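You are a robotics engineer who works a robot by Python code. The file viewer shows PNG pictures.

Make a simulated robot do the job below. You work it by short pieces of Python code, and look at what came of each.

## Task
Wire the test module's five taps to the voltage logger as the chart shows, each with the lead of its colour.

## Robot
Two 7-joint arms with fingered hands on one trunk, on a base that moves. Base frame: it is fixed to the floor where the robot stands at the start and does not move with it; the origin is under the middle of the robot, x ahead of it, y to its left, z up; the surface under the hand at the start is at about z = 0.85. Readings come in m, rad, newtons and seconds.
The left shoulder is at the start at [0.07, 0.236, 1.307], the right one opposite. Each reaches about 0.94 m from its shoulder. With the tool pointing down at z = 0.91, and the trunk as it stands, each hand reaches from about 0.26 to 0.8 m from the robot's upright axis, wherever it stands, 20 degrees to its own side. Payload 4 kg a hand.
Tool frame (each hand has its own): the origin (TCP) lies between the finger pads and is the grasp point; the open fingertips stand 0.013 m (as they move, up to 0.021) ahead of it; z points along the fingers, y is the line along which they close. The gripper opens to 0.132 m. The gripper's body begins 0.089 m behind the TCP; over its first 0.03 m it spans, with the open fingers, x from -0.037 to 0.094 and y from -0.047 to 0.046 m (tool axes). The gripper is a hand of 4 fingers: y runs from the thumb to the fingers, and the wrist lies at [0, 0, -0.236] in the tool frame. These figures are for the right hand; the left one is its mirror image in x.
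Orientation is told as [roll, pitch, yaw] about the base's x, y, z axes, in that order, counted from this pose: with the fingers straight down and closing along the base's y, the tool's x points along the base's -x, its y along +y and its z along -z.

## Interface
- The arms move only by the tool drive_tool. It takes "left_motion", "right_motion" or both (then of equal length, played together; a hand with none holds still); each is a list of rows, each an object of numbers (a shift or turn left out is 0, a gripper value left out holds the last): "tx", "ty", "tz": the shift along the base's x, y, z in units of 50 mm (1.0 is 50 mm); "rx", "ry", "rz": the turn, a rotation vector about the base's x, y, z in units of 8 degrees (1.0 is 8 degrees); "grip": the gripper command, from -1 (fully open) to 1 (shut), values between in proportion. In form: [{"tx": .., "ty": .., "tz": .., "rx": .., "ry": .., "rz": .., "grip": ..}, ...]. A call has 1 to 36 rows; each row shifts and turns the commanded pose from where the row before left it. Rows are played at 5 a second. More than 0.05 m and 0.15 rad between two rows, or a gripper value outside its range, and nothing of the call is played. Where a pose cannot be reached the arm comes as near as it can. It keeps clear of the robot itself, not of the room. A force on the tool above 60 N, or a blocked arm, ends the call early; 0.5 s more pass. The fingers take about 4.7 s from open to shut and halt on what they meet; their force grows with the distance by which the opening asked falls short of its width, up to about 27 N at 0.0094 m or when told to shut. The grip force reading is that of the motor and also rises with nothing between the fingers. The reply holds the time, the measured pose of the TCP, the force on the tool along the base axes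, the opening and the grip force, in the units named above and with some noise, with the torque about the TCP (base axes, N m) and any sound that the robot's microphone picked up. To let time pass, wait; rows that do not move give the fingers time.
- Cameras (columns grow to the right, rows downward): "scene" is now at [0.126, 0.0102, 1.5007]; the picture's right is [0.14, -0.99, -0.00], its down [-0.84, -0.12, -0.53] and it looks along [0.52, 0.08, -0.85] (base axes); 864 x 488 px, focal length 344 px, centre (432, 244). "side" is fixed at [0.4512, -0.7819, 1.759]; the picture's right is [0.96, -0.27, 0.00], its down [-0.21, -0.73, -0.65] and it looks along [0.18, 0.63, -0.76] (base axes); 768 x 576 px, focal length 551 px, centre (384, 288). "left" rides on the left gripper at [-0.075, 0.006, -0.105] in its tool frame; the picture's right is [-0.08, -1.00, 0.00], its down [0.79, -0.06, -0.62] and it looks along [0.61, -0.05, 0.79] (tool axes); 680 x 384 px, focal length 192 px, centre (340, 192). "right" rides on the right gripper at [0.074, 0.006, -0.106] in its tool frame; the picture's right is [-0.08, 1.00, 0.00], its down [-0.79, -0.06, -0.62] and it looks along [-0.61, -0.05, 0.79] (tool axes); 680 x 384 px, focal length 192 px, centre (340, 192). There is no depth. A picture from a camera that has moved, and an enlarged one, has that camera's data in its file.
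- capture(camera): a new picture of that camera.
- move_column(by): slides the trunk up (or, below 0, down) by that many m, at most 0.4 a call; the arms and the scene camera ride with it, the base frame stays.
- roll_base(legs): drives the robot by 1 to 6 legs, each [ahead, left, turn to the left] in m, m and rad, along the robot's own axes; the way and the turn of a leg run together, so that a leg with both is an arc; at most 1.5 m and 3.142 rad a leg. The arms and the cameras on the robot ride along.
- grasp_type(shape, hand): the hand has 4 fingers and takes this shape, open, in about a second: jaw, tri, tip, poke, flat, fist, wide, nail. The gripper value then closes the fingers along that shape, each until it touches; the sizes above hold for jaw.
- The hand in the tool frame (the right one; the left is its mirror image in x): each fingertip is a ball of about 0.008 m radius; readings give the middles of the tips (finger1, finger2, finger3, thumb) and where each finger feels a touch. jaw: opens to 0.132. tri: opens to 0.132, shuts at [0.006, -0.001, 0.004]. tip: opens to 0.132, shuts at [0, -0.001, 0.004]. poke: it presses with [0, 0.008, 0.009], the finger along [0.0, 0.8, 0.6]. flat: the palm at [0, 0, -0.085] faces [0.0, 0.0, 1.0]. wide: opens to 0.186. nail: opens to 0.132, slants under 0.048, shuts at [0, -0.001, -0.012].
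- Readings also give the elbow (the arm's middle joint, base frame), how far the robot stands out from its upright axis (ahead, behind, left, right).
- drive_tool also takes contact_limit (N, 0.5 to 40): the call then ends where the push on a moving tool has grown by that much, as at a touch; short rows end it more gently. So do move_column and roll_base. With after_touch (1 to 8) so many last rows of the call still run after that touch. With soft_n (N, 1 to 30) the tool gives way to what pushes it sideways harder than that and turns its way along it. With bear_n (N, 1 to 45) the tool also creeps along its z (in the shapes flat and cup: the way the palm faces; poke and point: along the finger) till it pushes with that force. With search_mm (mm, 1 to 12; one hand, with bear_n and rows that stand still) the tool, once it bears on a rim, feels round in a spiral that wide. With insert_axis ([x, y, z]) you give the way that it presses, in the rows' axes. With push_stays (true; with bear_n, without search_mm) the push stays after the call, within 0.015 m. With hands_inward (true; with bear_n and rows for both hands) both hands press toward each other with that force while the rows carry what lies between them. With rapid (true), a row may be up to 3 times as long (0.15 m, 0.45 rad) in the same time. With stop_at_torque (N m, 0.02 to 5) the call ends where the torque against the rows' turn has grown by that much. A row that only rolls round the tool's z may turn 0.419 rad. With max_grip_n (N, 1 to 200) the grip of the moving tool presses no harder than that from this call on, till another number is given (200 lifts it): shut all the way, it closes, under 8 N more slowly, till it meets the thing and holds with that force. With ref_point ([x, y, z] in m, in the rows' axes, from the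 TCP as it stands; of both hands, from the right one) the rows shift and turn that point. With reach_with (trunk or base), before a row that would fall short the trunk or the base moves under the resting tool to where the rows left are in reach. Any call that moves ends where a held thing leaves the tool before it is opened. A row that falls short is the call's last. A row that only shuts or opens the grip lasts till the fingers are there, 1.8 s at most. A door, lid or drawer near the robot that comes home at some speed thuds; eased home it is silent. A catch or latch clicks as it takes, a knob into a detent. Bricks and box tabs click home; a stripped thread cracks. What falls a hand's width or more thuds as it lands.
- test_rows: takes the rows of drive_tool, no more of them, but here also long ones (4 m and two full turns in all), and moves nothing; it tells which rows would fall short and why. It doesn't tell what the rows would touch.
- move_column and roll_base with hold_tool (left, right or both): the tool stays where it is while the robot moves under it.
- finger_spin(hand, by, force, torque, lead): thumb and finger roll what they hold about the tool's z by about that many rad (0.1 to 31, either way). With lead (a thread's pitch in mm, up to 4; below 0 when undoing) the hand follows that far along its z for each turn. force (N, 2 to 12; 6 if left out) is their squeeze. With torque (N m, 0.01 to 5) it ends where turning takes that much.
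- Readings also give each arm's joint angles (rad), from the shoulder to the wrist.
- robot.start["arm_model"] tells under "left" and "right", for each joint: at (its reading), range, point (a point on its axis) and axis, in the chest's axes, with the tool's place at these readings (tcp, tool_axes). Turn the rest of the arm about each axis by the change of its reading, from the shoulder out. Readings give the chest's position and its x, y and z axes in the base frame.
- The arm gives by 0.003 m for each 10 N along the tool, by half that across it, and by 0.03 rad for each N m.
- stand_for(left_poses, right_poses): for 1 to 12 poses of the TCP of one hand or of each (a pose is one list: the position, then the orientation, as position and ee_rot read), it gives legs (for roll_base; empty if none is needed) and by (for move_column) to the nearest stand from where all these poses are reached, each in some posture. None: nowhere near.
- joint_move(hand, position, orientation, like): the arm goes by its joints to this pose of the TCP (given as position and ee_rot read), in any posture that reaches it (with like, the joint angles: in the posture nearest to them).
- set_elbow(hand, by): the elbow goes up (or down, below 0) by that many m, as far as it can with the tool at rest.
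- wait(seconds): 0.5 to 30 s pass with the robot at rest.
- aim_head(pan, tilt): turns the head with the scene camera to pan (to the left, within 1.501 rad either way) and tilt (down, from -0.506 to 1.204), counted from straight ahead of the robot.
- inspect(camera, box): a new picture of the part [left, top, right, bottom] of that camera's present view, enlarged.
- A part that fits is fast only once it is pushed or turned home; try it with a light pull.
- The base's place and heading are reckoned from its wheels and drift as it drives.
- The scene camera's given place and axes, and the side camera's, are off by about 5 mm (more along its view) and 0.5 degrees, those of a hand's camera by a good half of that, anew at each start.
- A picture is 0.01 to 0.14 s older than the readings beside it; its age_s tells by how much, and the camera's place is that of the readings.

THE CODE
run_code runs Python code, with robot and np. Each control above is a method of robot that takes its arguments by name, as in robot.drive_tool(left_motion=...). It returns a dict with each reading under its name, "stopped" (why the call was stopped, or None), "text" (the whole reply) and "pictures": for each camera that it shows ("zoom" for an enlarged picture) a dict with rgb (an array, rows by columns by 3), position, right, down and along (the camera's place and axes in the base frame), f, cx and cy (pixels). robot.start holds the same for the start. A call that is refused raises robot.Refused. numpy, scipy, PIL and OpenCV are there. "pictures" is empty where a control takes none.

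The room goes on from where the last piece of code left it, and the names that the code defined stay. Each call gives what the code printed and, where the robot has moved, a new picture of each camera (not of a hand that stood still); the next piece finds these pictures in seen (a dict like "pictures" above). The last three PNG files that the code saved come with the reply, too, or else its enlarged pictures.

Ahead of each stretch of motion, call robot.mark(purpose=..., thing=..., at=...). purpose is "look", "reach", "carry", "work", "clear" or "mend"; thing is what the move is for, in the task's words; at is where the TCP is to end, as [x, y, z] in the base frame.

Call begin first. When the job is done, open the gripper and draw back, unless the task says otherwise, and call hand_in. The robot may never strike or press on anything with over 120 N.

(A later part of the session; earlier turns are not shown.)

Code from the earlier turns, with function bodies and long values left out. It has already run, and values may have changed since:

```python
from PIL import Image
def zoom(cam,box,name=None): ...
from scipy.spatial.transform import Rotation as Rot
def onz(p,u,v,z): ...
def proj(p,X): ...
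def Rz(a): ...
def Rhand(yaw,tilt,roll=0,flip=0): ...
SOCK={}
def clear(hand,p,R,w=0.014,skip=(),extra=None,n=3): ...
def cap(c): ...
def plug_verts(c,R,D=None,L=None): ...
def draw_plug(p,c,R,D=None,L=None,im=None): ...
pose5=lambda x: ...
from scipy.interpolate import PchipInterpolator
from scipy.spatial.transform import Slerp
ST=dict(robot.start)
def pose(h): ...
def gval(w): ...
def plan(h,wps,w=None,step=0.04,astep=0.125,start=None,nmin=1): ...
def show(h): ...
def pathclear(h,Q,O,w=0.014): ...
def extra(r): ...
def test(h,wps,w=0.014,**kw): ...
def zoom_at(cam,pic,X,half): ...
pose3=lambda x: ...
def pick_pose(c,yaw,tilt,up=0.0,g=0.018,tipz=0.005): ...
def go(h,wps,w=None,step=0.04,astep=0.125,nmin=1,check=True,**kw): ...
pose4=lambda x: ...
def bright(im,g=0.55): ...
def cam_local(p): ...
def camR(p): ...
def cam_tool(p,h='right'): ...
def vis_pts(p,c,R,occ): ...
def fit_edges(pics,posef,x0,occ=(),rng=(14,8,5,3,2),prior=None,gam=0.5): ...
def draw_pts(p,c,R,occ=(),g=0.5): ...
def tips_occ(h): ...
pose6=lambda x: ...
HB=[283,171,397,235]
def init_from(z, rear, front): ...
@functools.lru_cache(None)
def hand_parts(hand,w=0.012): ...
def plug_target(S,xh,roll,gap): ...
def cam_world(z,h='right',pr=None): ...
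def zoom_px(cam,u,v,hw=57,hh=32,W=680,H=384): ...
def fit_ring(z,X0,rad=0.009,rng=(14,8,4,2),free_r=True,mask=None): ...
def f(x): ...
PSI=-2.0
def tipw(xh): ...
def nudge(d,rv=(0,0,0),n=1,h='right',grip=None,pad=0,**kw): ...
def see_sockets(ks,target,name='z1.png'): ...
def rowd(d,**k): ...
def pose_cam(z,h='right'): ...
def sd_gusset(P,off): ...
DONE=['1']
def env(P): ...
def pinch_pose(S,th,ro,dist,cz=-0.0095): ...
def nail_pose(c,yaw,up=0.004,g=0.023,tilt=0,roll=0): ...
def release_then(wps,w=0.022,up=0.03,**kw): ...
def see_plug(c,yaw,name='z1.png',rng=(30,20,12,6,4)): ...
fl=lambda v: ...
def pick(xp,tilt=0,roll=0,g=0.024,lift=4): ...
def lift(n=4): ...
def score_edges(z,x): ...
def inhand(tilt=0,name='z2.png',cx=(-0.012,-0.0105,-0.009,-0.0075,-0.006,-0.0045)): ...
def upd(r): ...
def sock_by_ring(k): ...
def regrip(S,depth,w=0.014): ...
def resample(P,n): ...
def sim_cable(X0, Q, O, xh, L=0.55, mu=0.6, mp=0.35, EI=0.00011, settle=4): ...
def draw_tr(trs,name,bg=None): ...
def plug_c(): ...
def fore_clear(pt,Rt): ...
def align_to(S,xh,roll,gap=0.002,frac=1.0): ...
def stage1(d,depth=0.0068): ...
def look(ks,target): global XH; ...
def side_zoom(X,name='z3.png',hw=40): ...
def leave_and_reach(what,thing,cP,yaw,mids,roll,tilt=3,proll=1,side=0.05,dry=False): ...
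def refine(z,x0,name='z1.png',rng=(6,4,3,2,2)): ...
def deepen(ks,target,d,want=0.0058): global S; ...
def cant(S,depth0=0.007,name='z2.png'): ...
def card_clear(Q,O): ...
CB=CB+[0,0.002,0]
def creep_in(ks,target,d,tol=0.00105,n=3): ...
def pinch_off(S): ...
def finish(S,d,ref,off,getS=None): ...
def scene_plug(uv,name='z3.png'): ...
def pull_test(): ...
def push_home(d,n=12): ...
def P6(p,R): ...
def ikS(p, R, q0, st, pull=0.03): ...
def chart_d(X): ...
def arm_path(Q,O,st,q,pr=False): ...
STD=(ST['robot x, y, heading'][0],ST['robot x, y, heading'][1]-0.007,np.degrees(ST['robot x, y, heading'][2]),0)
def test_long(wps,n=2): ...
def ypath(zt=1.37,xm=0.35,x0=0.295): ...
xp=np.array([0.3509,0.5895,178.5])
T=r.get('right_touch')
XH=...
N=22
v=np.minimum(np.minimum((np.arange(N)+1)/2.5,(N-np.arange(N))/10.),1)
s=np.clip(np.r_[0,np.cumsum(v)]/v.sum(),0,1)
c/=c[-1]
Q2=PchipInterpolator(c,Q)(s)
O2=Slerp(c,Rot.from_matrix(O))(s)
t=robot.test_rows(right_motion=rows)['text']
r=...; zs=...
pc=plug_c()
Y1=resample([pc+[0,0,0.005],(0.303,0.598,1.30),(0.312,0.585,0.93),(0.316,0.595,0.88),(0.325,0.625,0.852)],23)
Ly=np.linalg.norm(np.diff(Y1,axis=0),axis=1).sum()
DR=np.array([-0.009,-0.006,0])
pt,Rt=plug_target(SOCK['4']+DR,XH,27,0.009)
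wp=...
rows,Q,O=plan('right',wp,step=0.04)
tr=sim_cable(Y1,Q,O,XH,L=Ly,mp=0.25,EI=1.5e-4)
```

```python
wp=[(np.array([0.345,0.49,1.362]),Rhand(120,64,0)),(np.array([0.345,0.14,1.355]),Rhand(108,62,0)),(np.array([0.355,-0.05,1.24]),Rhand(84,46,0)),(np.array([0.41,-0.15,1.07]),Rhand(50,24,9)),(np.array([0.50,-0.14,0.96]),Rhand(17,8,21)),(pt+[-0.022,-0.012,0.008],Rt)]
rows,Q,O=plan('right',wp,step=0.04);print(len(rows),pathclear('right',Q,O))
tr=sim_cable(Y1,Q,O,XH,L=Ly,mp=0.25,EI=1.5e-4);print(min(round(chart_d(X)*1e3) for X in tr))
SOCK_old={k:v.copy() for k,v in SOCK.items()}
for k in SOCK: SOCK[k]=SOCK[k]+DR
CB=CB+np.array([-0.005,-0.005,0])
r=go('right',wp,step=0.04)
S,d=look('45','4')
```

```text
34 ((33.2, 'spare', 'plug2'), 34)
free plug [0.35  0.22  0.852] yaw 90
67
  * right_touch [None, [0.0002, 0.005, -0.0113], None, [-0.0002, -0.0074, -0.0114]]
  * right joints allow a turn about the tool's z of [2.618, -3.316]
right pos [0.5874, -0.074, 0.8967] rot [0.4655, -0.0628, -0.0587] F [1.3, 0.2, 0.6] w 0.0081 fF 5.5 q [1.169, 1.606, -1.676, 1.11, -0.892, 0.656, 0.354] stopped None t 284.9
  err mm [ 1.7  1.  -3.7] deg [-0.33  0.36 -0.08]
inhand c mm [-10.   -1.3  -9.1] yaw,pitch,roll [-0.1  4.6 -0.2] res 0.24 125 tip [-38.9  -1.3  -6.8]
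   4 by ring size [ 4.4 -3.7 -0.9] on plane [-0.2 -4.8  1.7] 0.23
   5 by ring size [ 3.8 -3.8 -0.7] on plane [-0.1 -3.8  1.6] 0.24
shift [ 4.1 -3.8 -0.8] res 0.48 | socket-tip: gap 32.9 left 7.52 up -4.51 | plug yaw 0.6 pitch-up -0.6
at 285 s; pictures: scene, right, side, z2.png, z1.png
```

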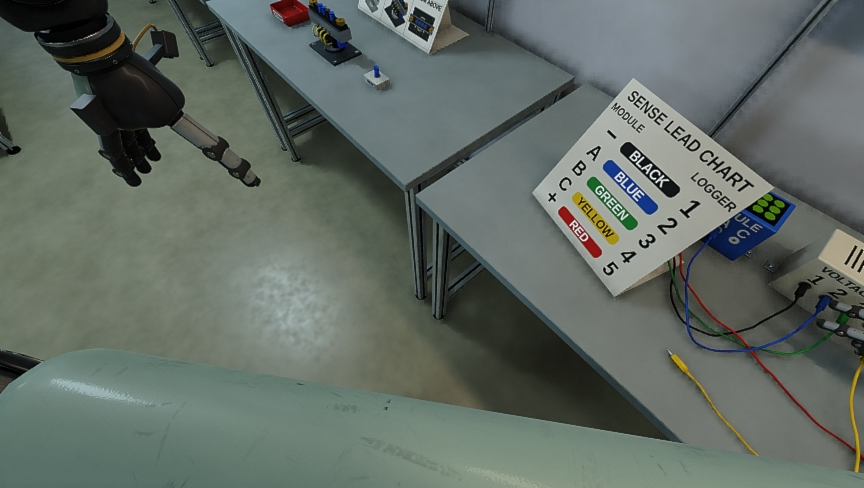

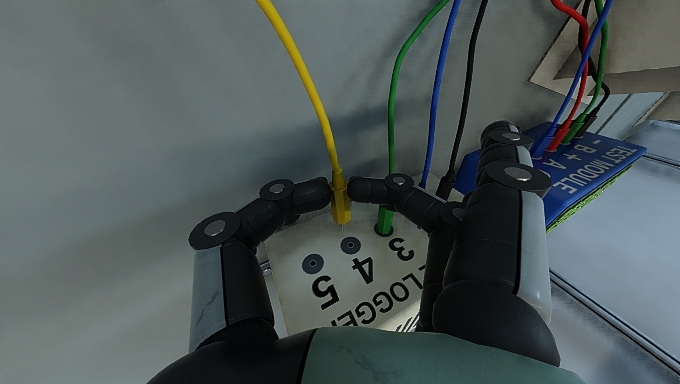

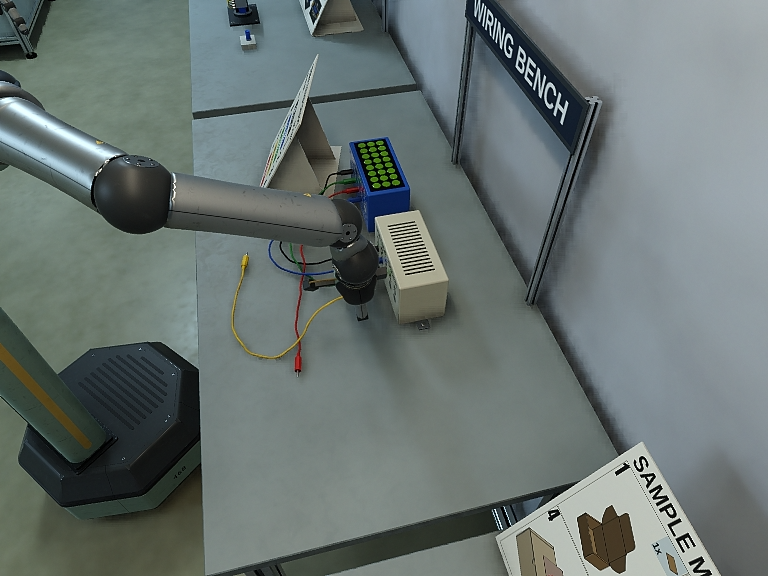

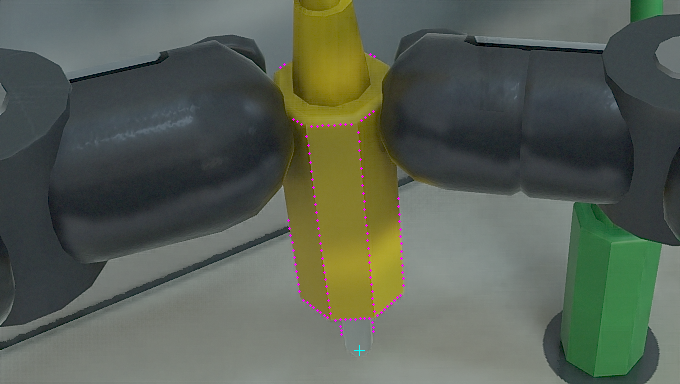

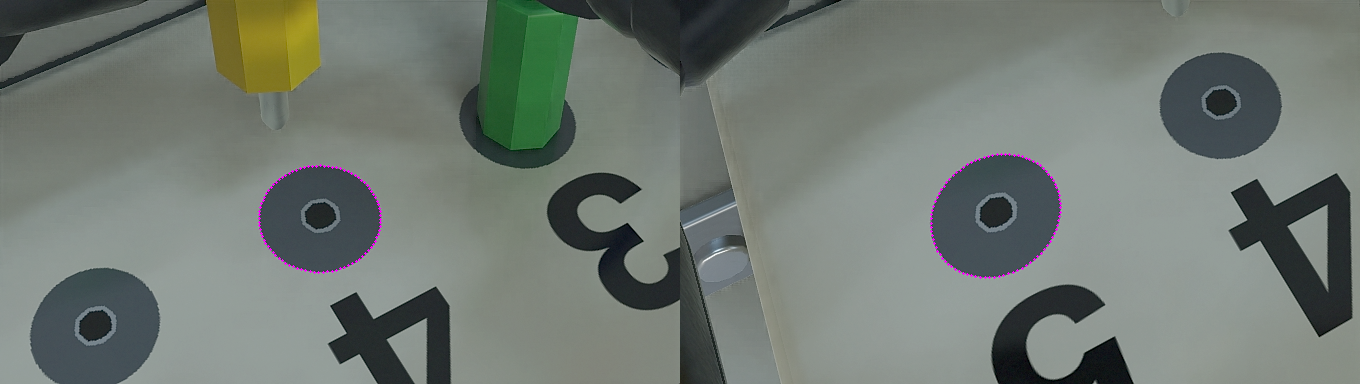

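```python
S4=SOCK['4'].copy()
for k in SOCK: SOCK[k]=S+Rz(-0.6)@(SOCK[k]-S4)
PSI=PSI-0.6;AX=Rz(PSI)[:,0].copy();LAT=Rz(PSI)[:,1].copy();print(PSI,AX,LAT)
pt,Rt=plug_target(SOCK['4'],XH,27,0.008)
go('right',[(pt,Rt)],step=0.012);S,d=look('45','4')
robot.mark(purpose='work',thing='yellow lead into logger 4',at=fl(plug_target(SOCK['4'],XH,27,-0.014)[0]))
ok,d=creep_in('45','4',d);print(ok)
if ok:
    stage1(d,depth=0.0064);S,d=look('45','4');d=deepen('45','4',d)
```

```text
-2.6 [ 0.999  -0.0454 -0.    ] [0.0454 0.999  0.    ]
  * right_touch [None, [0.0007, 0.005, -0.0105], None, [0.0001, -0.007, -0.0116]]
  * right joints allow a turn about the tool's z of [2.618, -3.316]
right pos [0.611, -0.0656, 0.8932] rot [0.4761, -0.0768, -0.0781] F [0.5, 0.3, -0.5] w 0.0081 fF 5.6 q [1.162, 1.531, -1.667, 1.002, -0.887, 0.682, 0.354] stopped None t 286.2
  err mm [-1.7  0.8  1.4] deg [ 0.19 -0.25  0.12]
inhand c mm [-10.1  -1.3  -9. ] yaw,pitch,roll [-0.2  4.6 -0.2] res 0.25 126 tip [-39.   -1.4  -6.7]
   4 by ring size [-1.1  0.5  1.2] on plane [0.  0.8 0.4] 0.24
   5 by ring size [-1.3  0.5  1.3] on plane [0.  0.4 0.4] 0.24
shift [-1.3  0.5  1.2] res 0.04 | socket-tip: gap 8.4 left -0.39 up -0.17 | plug yaw 0.1 pitch-up 0.3
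inhand c mm [-9.9 -1.3 -9.2] yaw,pitch,roll [-0.1  4.7 -0.1] res 0.23 126 tip [-38.8  -1.3  -6.9]
   4 by ring size [-0.9  0.3  0.9] on plane [0.  0.5 0.3] 0.24
   5 by ring size [-1.2  0.3  1.1] on plane [0.  0.2 0.3] 0.24
shift [-1.1  0.3  1. ] res 0.07 | socket-tip: gap 1.9 left 1.16 up -1.73 | plug yaw 0.1 pitch-up 0.2
inhand c mm [-10.   -1.3  -9.2] yaw,pitch,roll [-0.2  4.7 -0.1] res 0.25 126 tip [-38.9  -1.3  -6.8]
   4 by ring size [ 0.3 -0.1 -0.3] on plane [-0.  -0.2 -0.2] 0.24
   5 by ring size [ 0.1 -0.1 -0.2] on plane [-0.  -0.1 -0.1] 0.24
shift [ 0.2 -0.1 -0.3] res 0.16 | socket-tip: gap 0.8 left -0.66 up -1.06 | plug yaw 0.2 pitch-up 0.2
inhand c mm [-10.1  -1.3  -9.1] yaw,pitch,roll [-0.2  4.6 -0.1] res 0.26 127 tip [-39.   -1.4  -6.7]
   4 by ring size [-1.3  0.8 -1.1] on plane [ 0.1  1.1 -2. ] 0.23
   5 by ring size [-1.5  0.8 -0.9] on plane [ 0.   0.7 -1.9] 0.24
shift [-1.4  0.7 -1. ] res 0.25 | socket-tip: gap 0.5 left -0.51 up -0.14 | plug yaw 0.1 pitch-up 0.2
True
right pos [0.6273, -0.0685, 0.8924] rot [0.4757, -0.0755, -0.0786] F [-2.8, 1.3, 0.6] w 0.0068 fF 7.9 q [1.178, 1.454, -1.674, 0.857, -0.944, 0.726, 0.284] stopped None t 290.6
  * left_mean force [-0.09, 0.14, -0.48]
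  * right_mean force [-2.93, 0.49, 0.36]
  * right_touch [None, [0.0001, 0.0046, -0.0109], None, [-0.0001, -0.0071, -0.0118]]
  * right joints allow a turn about the tool's z of [3.142, -3.491]
[-0.01, -0.04, 0.0]
inhand c mm [-9.6 -0.5 -9. ] yaw,pitch,roll [ 2.1  5.4 -0.5] res 0.21 115 tip [-38.4   0.6  -6.3]
   4 by ring size [-0.4  0.4  1.1] on plane [0.  0.5 0.8] 0.24
   5 by ring size [-0.5  0.3  1.2] on plane [0.  0.3 0.8] 0.24
shift [-0.5  0.3  1.2] res 0.01 | socket-tip: gap -6.6 left -0.23 up 0.15 | plug yaw 2.4 pitch-up 0.5
at 291 s; pictures: scene, right, side, z2.png, z1.png
```

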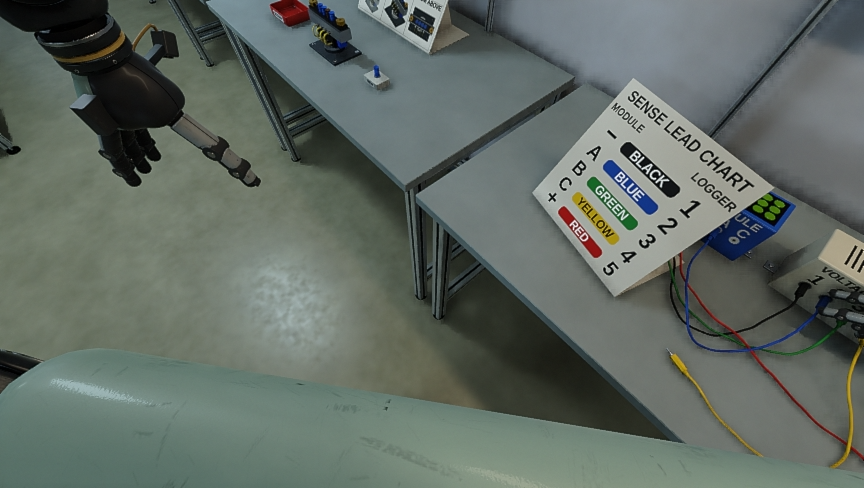

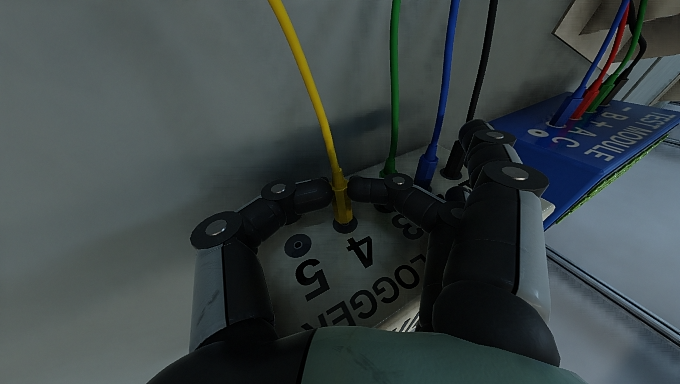

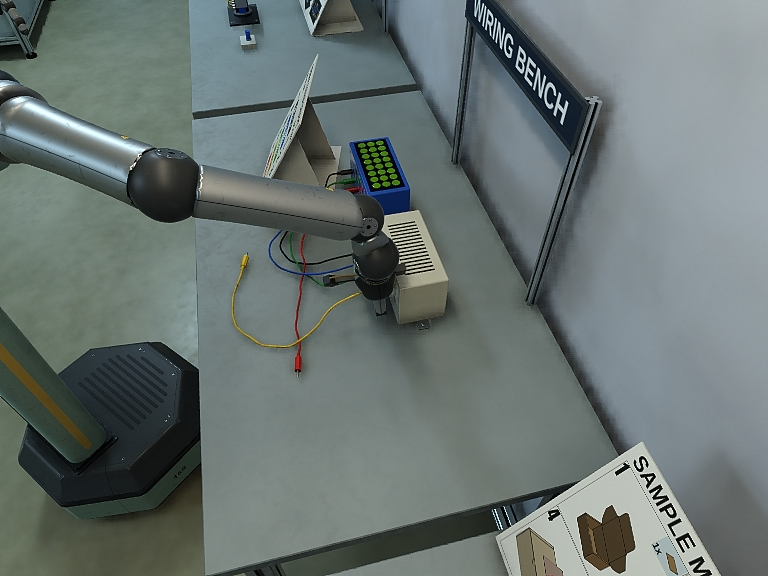

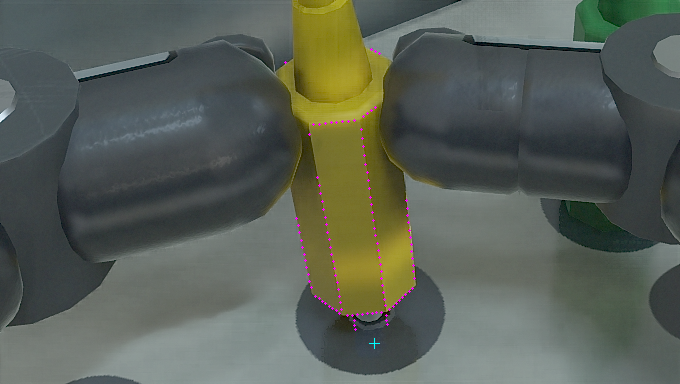

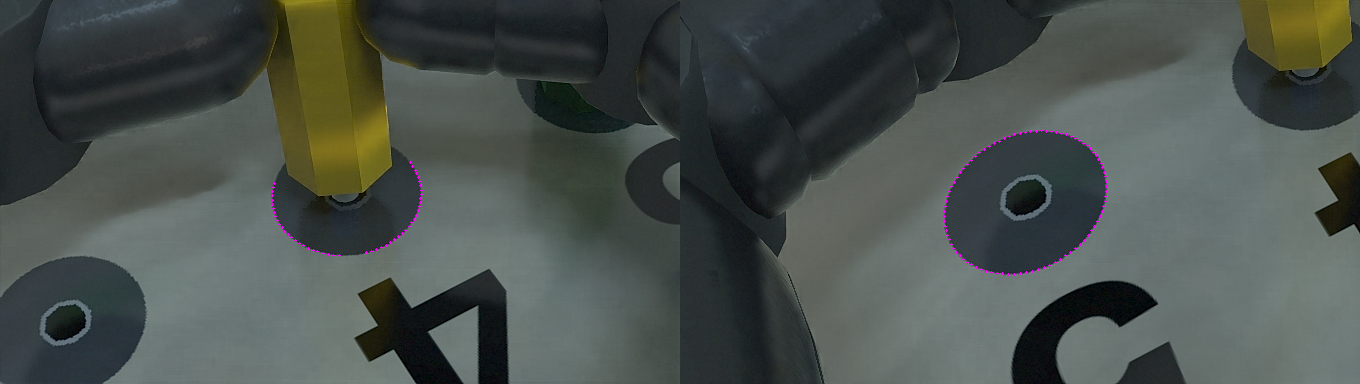

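```python
def finish(S,d,ref,off,getS=None,over=0.0067):
    getS=getS or (lambda:sock_by_ring(ref)+LAT*off)
    r=regrip(S,-d@AX)
    Sm=getS();d2=pinch_off(Sm);dep,corr=cant(Sm,-d@AX,name='z1.png');c=0.5*(corr+d2-AX*(d2@AX));print('corr',corr,c)
    T=[x for x in r.get('right_touch') or [] if x is not None]
    if len(T)<2 or np.linalg.norm(c)>0.0045: print('CHECK');return False
    r=push_home(c*1.2,n=int(round((d2@AX-0.0345+over)/0.00125)))
    ok=r.get('heard') is not None
    if ok and 'right_mean force' in r: pull_test()
    cant(getS(),0.0135 if ok else 0.008,name='z2.png');return ok
ok=finish(S,d,'5',0.036);print(ok)
```

```text
regrip move [-11.5   3.2  -0.5]
right pos [0.6158, -0.063, 0.892] rot [0.4751, -0.076, -0.0786] F [0.4, 0.3, -0.2] w 0.0 fF 8.0 q [1.15, 1.517, -1.653, 0.983, -0.892, 0.684, 0.349] stopped None t 294.5
  * left_mean force [-0.01, -0.06, 0.16]
  * right_mean force [-0.76, -0.21, -0.13]
  * right_touch [None, [0.0003, 0.0009, -0.0095], None, [-0.0016, -0.0041, -0.0104]]
  * right joints allow a turn about the tool's z of [2.618, -3.316]
[[0.0227, 0.0822, 0.0015], [-0.0005, 0.0072, -0.0118], [-0.0232, 0.0889, -0.0011], [0.0002, -0.0119, -0.0119]]
socket-pinch: dist 44.0 left -2.29 up 1.57
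    1.143 [ 6.4 -3.4  3.4 25.7  0.1  0.3]
    1.143 [ 6.4 -3.4  3.4 25.7  0.1  0.3]
    1.144 [ 6.3 -3.3  3.4 25.7  0.1  0.3]
rear in tool [-0.4 -1.8 -8.7]
corr [-0.0001 -0.0025  0.0026] [-0.0001 -0.0024  0.0021]
right pos [0.6257, -0.0674, 0.893] rot [0.4728, -0.072, -0.0809] F [-16.0, 0.9, 0.5] w 0.0 fF 7.4 q [1.171, 1.45, -1.66, 0.855, -0.958, 0.719, 0.283] stopped None t 297.8
  * left_mean force [0.12, 0.55, -0.11]
  * right_mean force [-17.09, 0.46, 0.49]
  * right_touch [None, [-0.0004, 0.0029, -0.0092], None, [-0.0033, -0.0058, -0.0085]]
  * right joints allow a turn about the tool's z of [3.316, -3.491]
  * heard snap
[0.01, -0.08, -0.1]
right pos [0.62, -0.067, 0.8923] rot [0.4768, -0.0801, -0.0793] F [4.6, -1.5, 0.9] w 0.0002 fF 5.1 q [1.15, 1.499, -1.641, 0.941, -0.916, 0.695, 0.321] stopped None t 299.5
  * left_mean force [-0.12, 0.22, -0.08]
  * right_mean force [5.13, -1.24, 1.3]
  * right_touch [None, [-0.0011, 0.0004, -0.0083], None, [0.0002, -0.0053, -0.0071]]
  * right joints allow a turn about the tool's z of [2.793, -3.316]
    1.064 [13.4 -1.5  2.3 22.4  0.1  0.1]
    1.064 [13.4 -1.5  2.3 22.4  0.1  0.1]
    1.064 [13.4 -1.5  2.3 22.4  0.1  0.1]
rear in tool [-1.8 -2.  -7.8]
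True
at 300 s; pictures: scene, right, side, z1.png, z2.png
```

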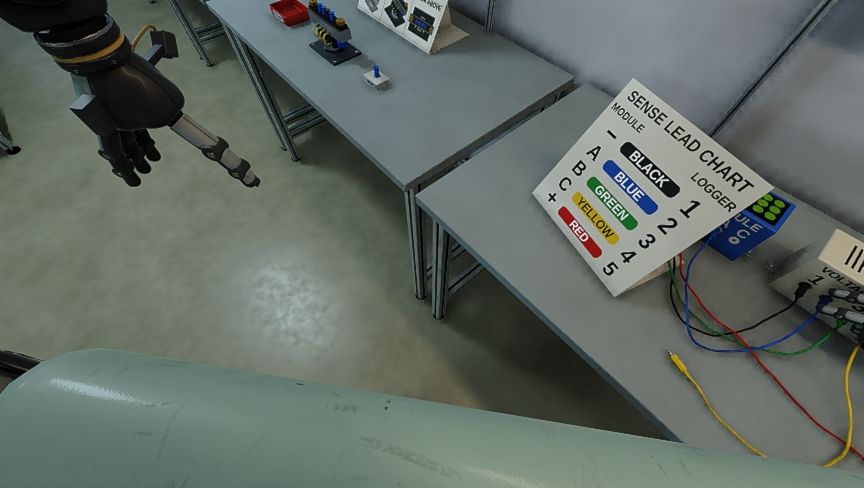

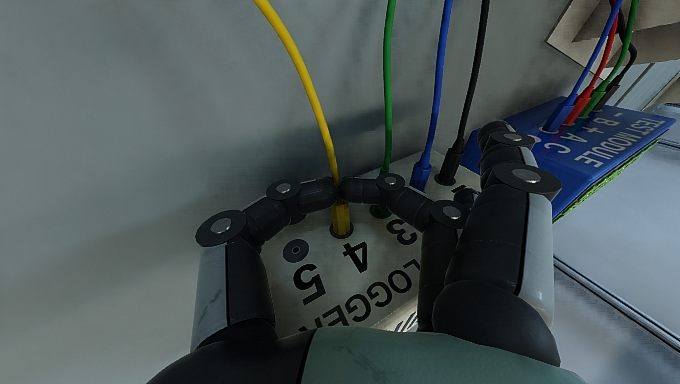

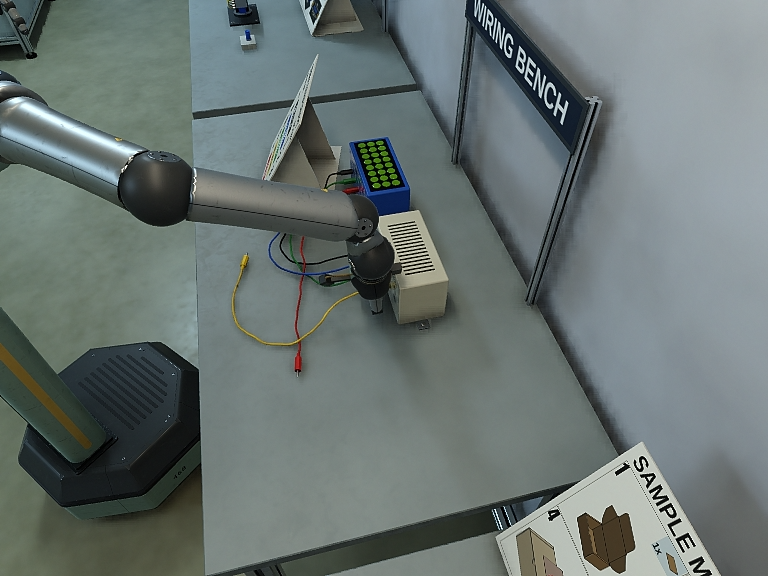

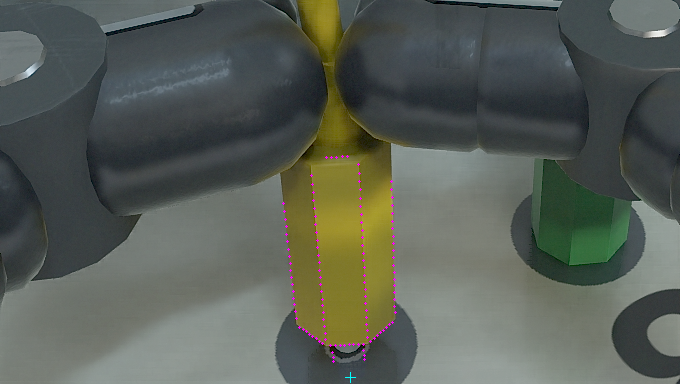

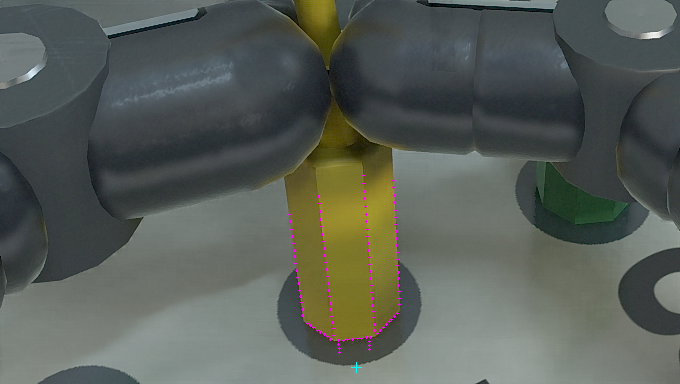

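```python
DONE.append('4')
zy=scene_plug((680,364),'z1.png')
zc=scene_plug((735,238),'z2.png');print(proj(zc,SOCK['C']))
```

```text
[420.8914 258.8672]
at 300 s; pictures: z1.png, z2.png
```

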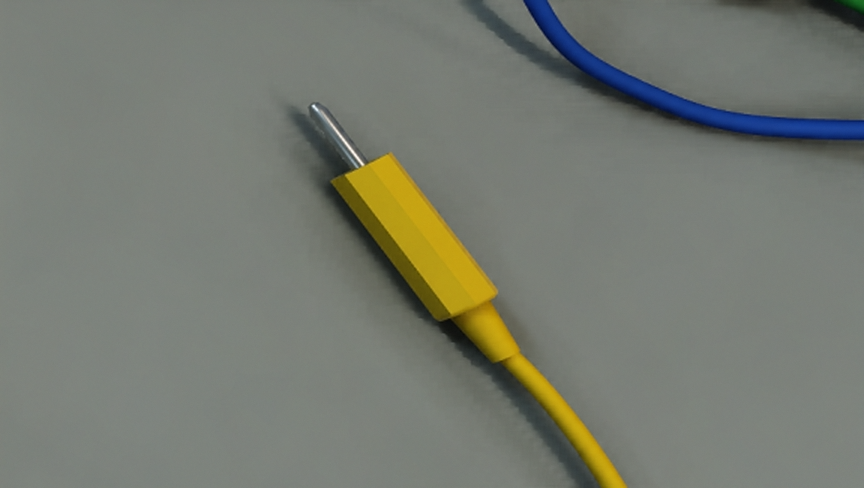

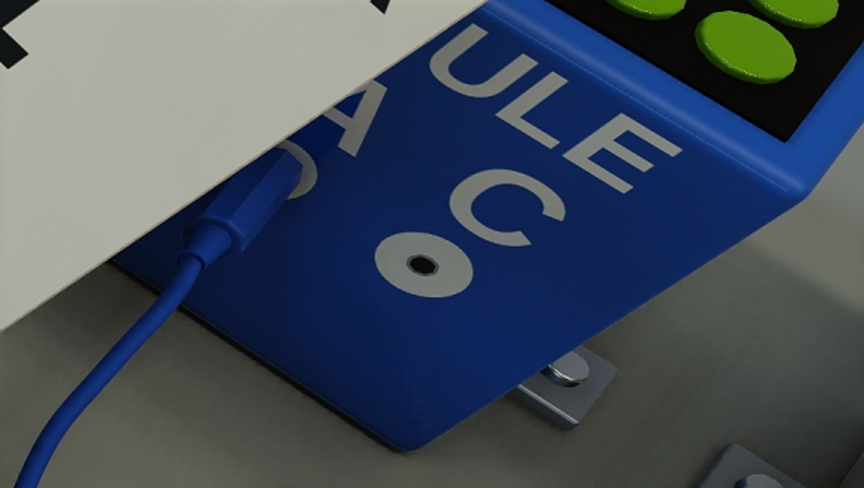

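```python
A=onz(zy,314,104,0.8565);B=onz(zy,510,355,0.8565)
cP=(B+(A-B)*25/54)[:2];yawP=np.degrees(np.arctan2(*(A-B)[[1,0]]));print(cP,yawP,np.linalg.norm(A-B),[onz(zy,*uv,0.853).round(3) for uv in[(570,55),(660,100),(760,125)]])
mids=[(np.array([0.50,-0.04,0.94]),Rhand(25,5,18))]
xp=leave_and_reach('yellow lead','yellow lead',cP,yawP,mids,27,side=0.02)
```

```text
[0.3767 0.1245] 68.7376126062485 0.05339399949364347 [array([0.437, 0.118, 0.853]), array([0.442, 0.101, 0.853]), array([0.451, 0.084, 0.853])]
14 [(2.9, 'thumb', 'plug4'), (10.2, 'spare', 'logger'), (17.6, 'spare', 'logger'), (42.2, 'spare', 'logger')] (10.2, 'spare', 'logger') [(120.2, 'logger'), (133.1, 'logger'), (160.6, 'logger')]
right pos [0.3724, 0.1204, 0.8806] rot [0.0135, -0.0519, 1.1972] F [0.7, 0.3, 0.8] w 0.0207 fF 0.0 q [1.143, 1.564, -1.562, 2.204, -1.173, -0.236, 0.044] stopped None t 305.0
  * right joints allow a turn about the tool's z of [2.967, -2.967]
[[0.0228, 0.1033, -0.0121], [-0.0001, 0.0187, -0.0097], [-0.0225, 0.1034, -0.0125], [0.0007, -0.0194, -0.0128]]
plug [ 0.3773  0.1224 69.1054] 0.76 free z [ 0.3769  0.1216  0.8564 69.0077] 0.49
at 305 s; pictures: scene, right, side, z1.png
```

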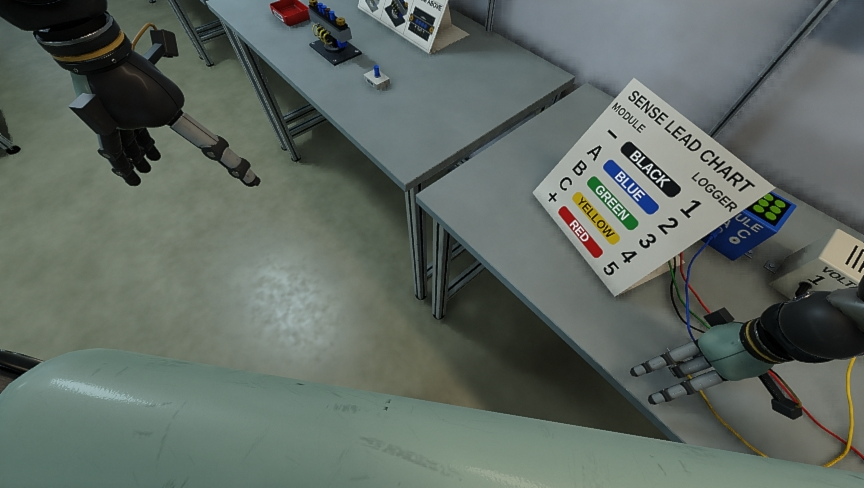

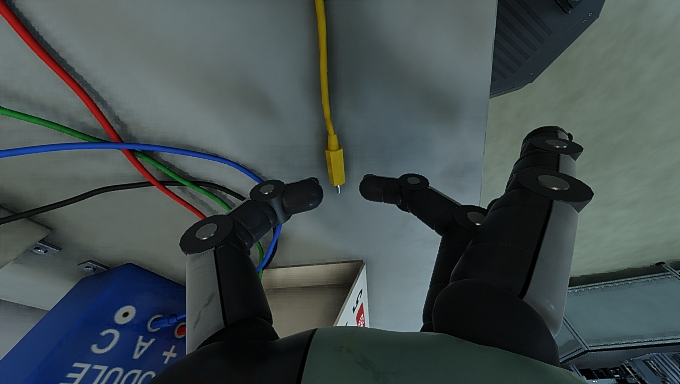

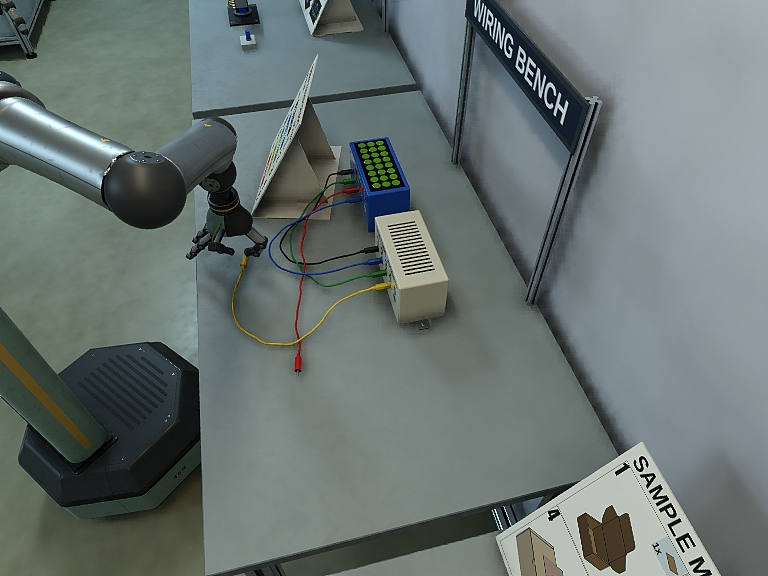

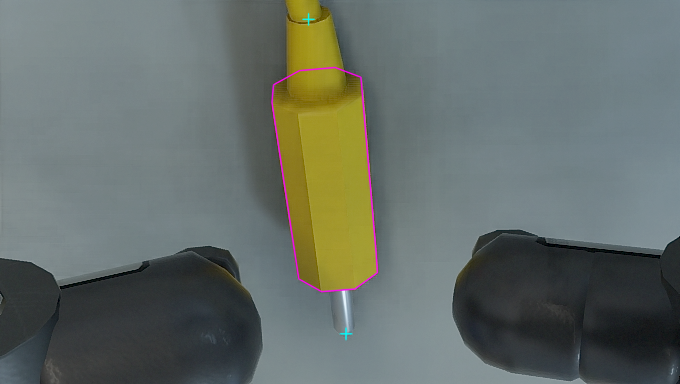

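```python
side_zoom(SOCK['3'],'z3.png')
xp=np.array([0.3771,0.122,69.0])
r=pick(xp,tilt=3,roll=1,g=0.0255)
T=r.get('right_touch')
if 0.006<r['right_gripper_width']<0.013 and T and T[1] and T[3]:
    robot.mark(purpose='carry',thing='yellow lead',at=fl(plug_target(SOCK['C'],XH,27,0.009)[0]))
    lift();XH=inhand(3)
    for ro in(20,24,27,31):
        pt,Rt=plug_target(SOCK['C'],XH,ro,0.009);print(ro,clear('right',pt,Rt,0.012),clear('right',pt+AX*0.016,Rt,0.012))
```

```text
* right joints allow a turn about the tool's z of [2.967, -2.967]
right pos [0.3736, 0.1112, 0.8515] rot [0.0147, -0.0522, 1.2067] F [-0.4, -0.2, 0.3] w 0.0207 fF 0.1 q [1.082, 1.552, -1.604, 2.149, -1.073, -0.267, -0.031] stopped None t 306.3
  err mm [ 1.4 -2.1  2.4] deg [-0.06 -0.15  0.18]
right pos [0.3738, 0.1114, 0.8476] rot [0.0152, -0.0518, 1.2056] F [0.3, 0.0, 2.8] w 0.0213 fF 0.0 q [1.075, 1.548, -1.607, 2.143, -1.061, -0.272, -0.037] stopped None t 307.7
[None, [0.0059, 0.0134, -0.0024], None, [0.0016, -0.0182, -0.0038]]
right pos [0.3707, 0.1116, 0.8461] rot [0.0282, -0.0511, 1.208] F [-2.4, 0.2, 5.5] w 0.0085 fF 5.1 q [1.075, 1.546, -1.606, 2.138, -1.065, -0.257, -0.042] stopped None t 309.5
[[0.0235, 0.0984, -0.0021], [-0.0001, 0.0047, -0.0111], [-0.0232, 0.0944, 0.0009], [-0.0006, -0.0071, -0.0118]] [[0.0225, 0.0985, -0.0079], [0.0004, 0.0111, -0.0109], [-0.0229, 0.0954, -0.0061], [-0.0001, -0.0144, -0.0133]]
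right pos [0.3727, 0.1091, 0.8789] rot [0.0186, -0.051, 1.1996] F [0.3, 0.0, -0.2] w 0.008 fF 5.0 q [1.115, 1.592, -1.546, 2.199, -1.155, -0.223, 0.007] stopped None t 310.8
[None, [-0.0005, 0.0058, -0.0113], None, [0.0001, -0.0069, -0.0124]] [[0.0238, 0.0824, 0.0021], [0.0004, 0.0111, -0.0109], [-0.0233, 0.0909, -0.0031], [-0.0001, -0.0144, -0.0133]]
[np.float64(1.149), np.float64(1.149), np.float64(1.066), np.float64(0.798), np.float64(0.798), np.float64(0.58)]
inhand c mm [-10.7  -1.3  -9.8] yaw,pitch,roll [-0.3  3.9  0.6] res 0.06 101 tip [-39.6  -1.4  -7.8]
20 [(7.7, 'finger', 'plugA'), (14.1, 'spare', 'plug+'), (17.1, 'spare', 'plugB')] [(1.6, 'spare', 'module'), (3.4, 'finger', 'plugA'), (14.1, 'spare', 'plug+')]
24 [(9.3, 'finger', 'plugA'), (17.6, 'spare', 'module'), (18.5, 'spare', 'plug+')] [(1.6, 'spare', 'module'), (5.3, 'finger', 'plugA'), (13.4, 'body', 'module')]
27 [(10.5, 'finger', 'plugA'), (17.6, 'spare', 'module'), (22.0, 'spare', 'plug+')] [(1.6, 'spare', 'module'), (6.8, 'finger', 'plugA'), (13.1, 'body', 'module')]
31 [(12.2, 'finger', 'plugA'), (17.6, 'spare', 'module'), (25.4, 'box', 'module')] [(1.6, 'spare', 'module'), (8.8, 'finger', 'plugA'), (13.5, 'body', 'module')]
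at 311 s; pictures: scene, right, side, z3.png, z2.png
```

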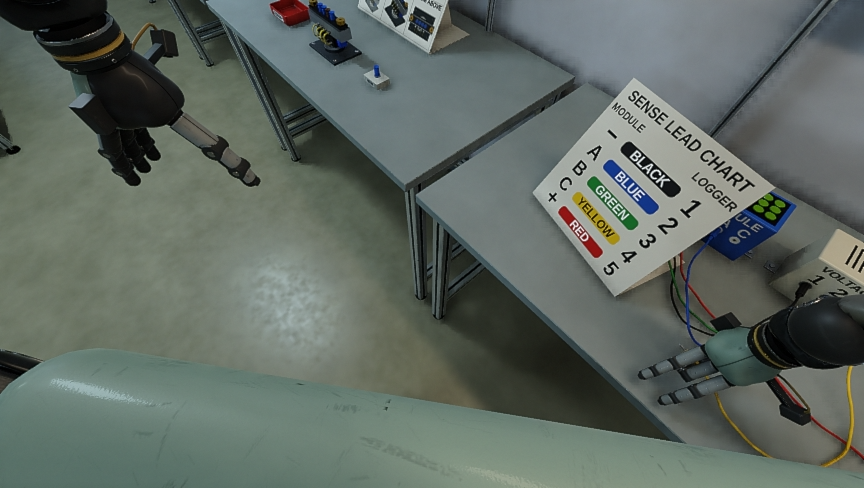

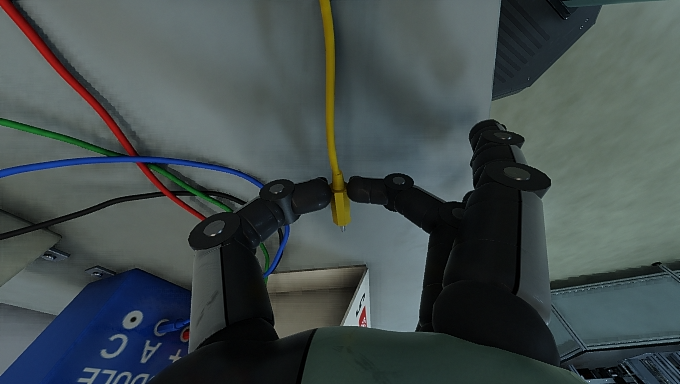

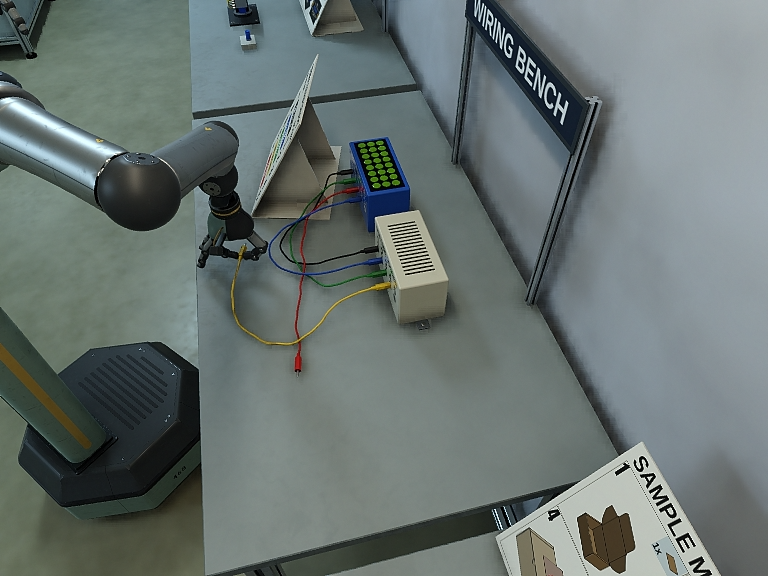

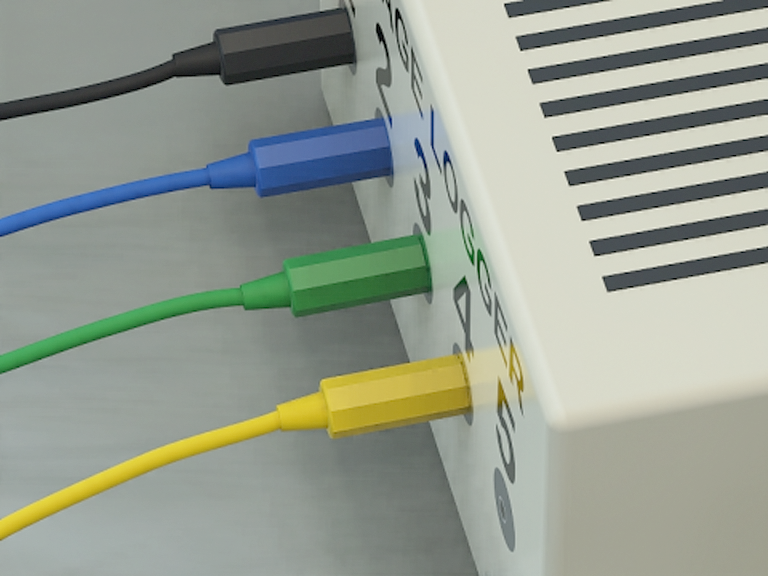

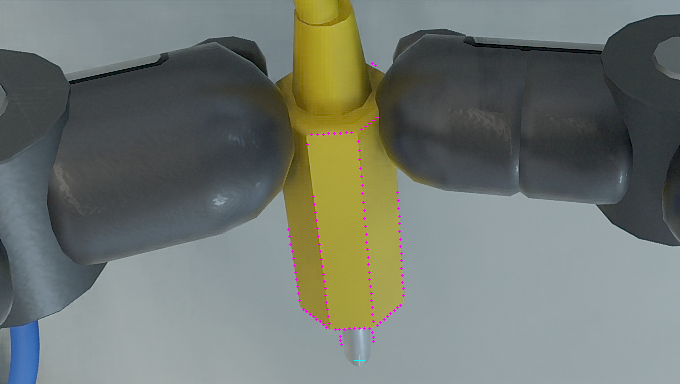

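```python
pt,Rt=plug_target(SOCK['C'],XH,27,0.010)
wp=[(np.array([0.47,0.095,0.925]),Rhand(25,4,18)),(pt+[-0.03,-0.03,0.024],Rt),(pt,Rt)]
rows,Q,O=plan('right',wp)
for q,o in zip(Q,O): print(q.round(3),clear('right',q,o,0.012)[:3])
arm_path(Q[::2],O[::2],STD,np.array(ST['right_joint angles']))
if pathclear('right',Q,O,0.012)[0][0]>6:
    go('right',wp);S,d=look('C','C')
```

```text
[0.373 0.109 0.879] [(23.2, 'spare', 'table'), (31.7, 'thumb', 'table'), (33.6, 'finger', 'table')]
[0.375 0.107 0.884] [(29.3, 'spare', 'table'), (36.3, 'thumb', 'table'), (38.7, 'finger', 'table')]
[0.381 0.103 0.893] [(41.1, 'spare', 'table'), (44.8, 'thumb', 'table'), (48.1, 'finger', 'table')]
[0.392 0.099 0.903] [(54.0, 'thumb', 'table'), (54.6, 'spare', 'table'), (58.5, 'finger', 'table')]
[0.406 0.097 0.911] [(61.4, 'thumb', 'table'), (66.7, 'spare', 'table'), (67.3, 'finger', 'table')]
[0.422 0.096 0.918] [(66.1, 'thumb', 'table'), (74.2, 'finger', 'table'), (77.1, 'spare', 'table')]
[0.439 0.095 0.922] [(68.9, 'thumb', 'table'), (79.2, 'finger', 'table'), (84.3, 'spare', 'board')]
[0.458 0.095 0.925] [(66.3, 'spare', 'board'), (69.6, 'thumb', 'table'), (82.0, 'finger', 'table')]
[0.479 0.096 0.925] [(52.5, 'spare', 'board'), (68.3, 'thumb', 'table'), (82.6, 'finger', 'table')]
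[0.507 0.104 0.924] [(41.6, 'spare', 'board'), (65.8, 'thumb', 'table'), (81.9, 'finger', 'table')]
[0.539 0.118 0.922] [(36.2, 'spare', 'board'), (62.2, 'thumb', 'table'), (68.3, 'spare', 'gusset')]
[0.571 0.135 0.919] [(46.3, 'spare', 'board'), (52.8, 'thumb', 'plug1'), (54.7, 'spare', 'gusset')]
[0.599 0.153 0.913] [(33.5, 'spare', 'gusset'), (40.9, 'spare', 'module'), (44.6, 'spare', 'plug+')]
[0.614 0.17  0.899] [(23.2, 'spare', 'gusset'), (25.0, 'finger', 'plugA'), (25.8, 'spare', 'module')]
[0.622 0.178 0.891] [(11.1, 'finger', 'plugA'), (18.6, 'spare', 'module'), (21.6, 'spare', 'gusset')]
least margin (np.float64(0.31), 5, np.float64(0.0), np.float64(0.27), np.float64(0.18), [0.37, 0.11, 0.88]) chest 0.27 env 0.14
  * right_touch [None, [0.0002, 0.0041, -0.011], None, [0.0001, -0.0071, -0.012]]
  * right joints allow a turn about the tool's z of [2.269, -3.84]
right pos [0.6223, 0.1795, 0.8893] rot [0.4732, -0.0637, -0.0682] F [-0.1, -0.1, -0.6] w 0.008 fF 5.2 q [1.196, 1.312, -1.513, 1.328, -0.878, 0.288, 0.77] stopped None t 314.6
  err mm [ 0.4  1.2 -2.2] deg [ 0.07 -0.02  0.21]
inhand c mm [-10.4  -1.2 -10.1] yaw,pitch,roll [-0.   4.8  0.5] res 0.24 111 tip [-39.3  -1.2  -7.7]
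   C by ring size [ 0.4 -0.8 -0.4] on plane [-0.  -0.9 -0.1] 0.22
shift [-0.  -0.9 -0.1] res 0.0 | socket-tip: gap 10.0 left -2.46 up 2.11 | plug yaw 0.9 pitch-up -0.7
at 315 s; pictures: scene, right, side, z2.png, z1.png
```

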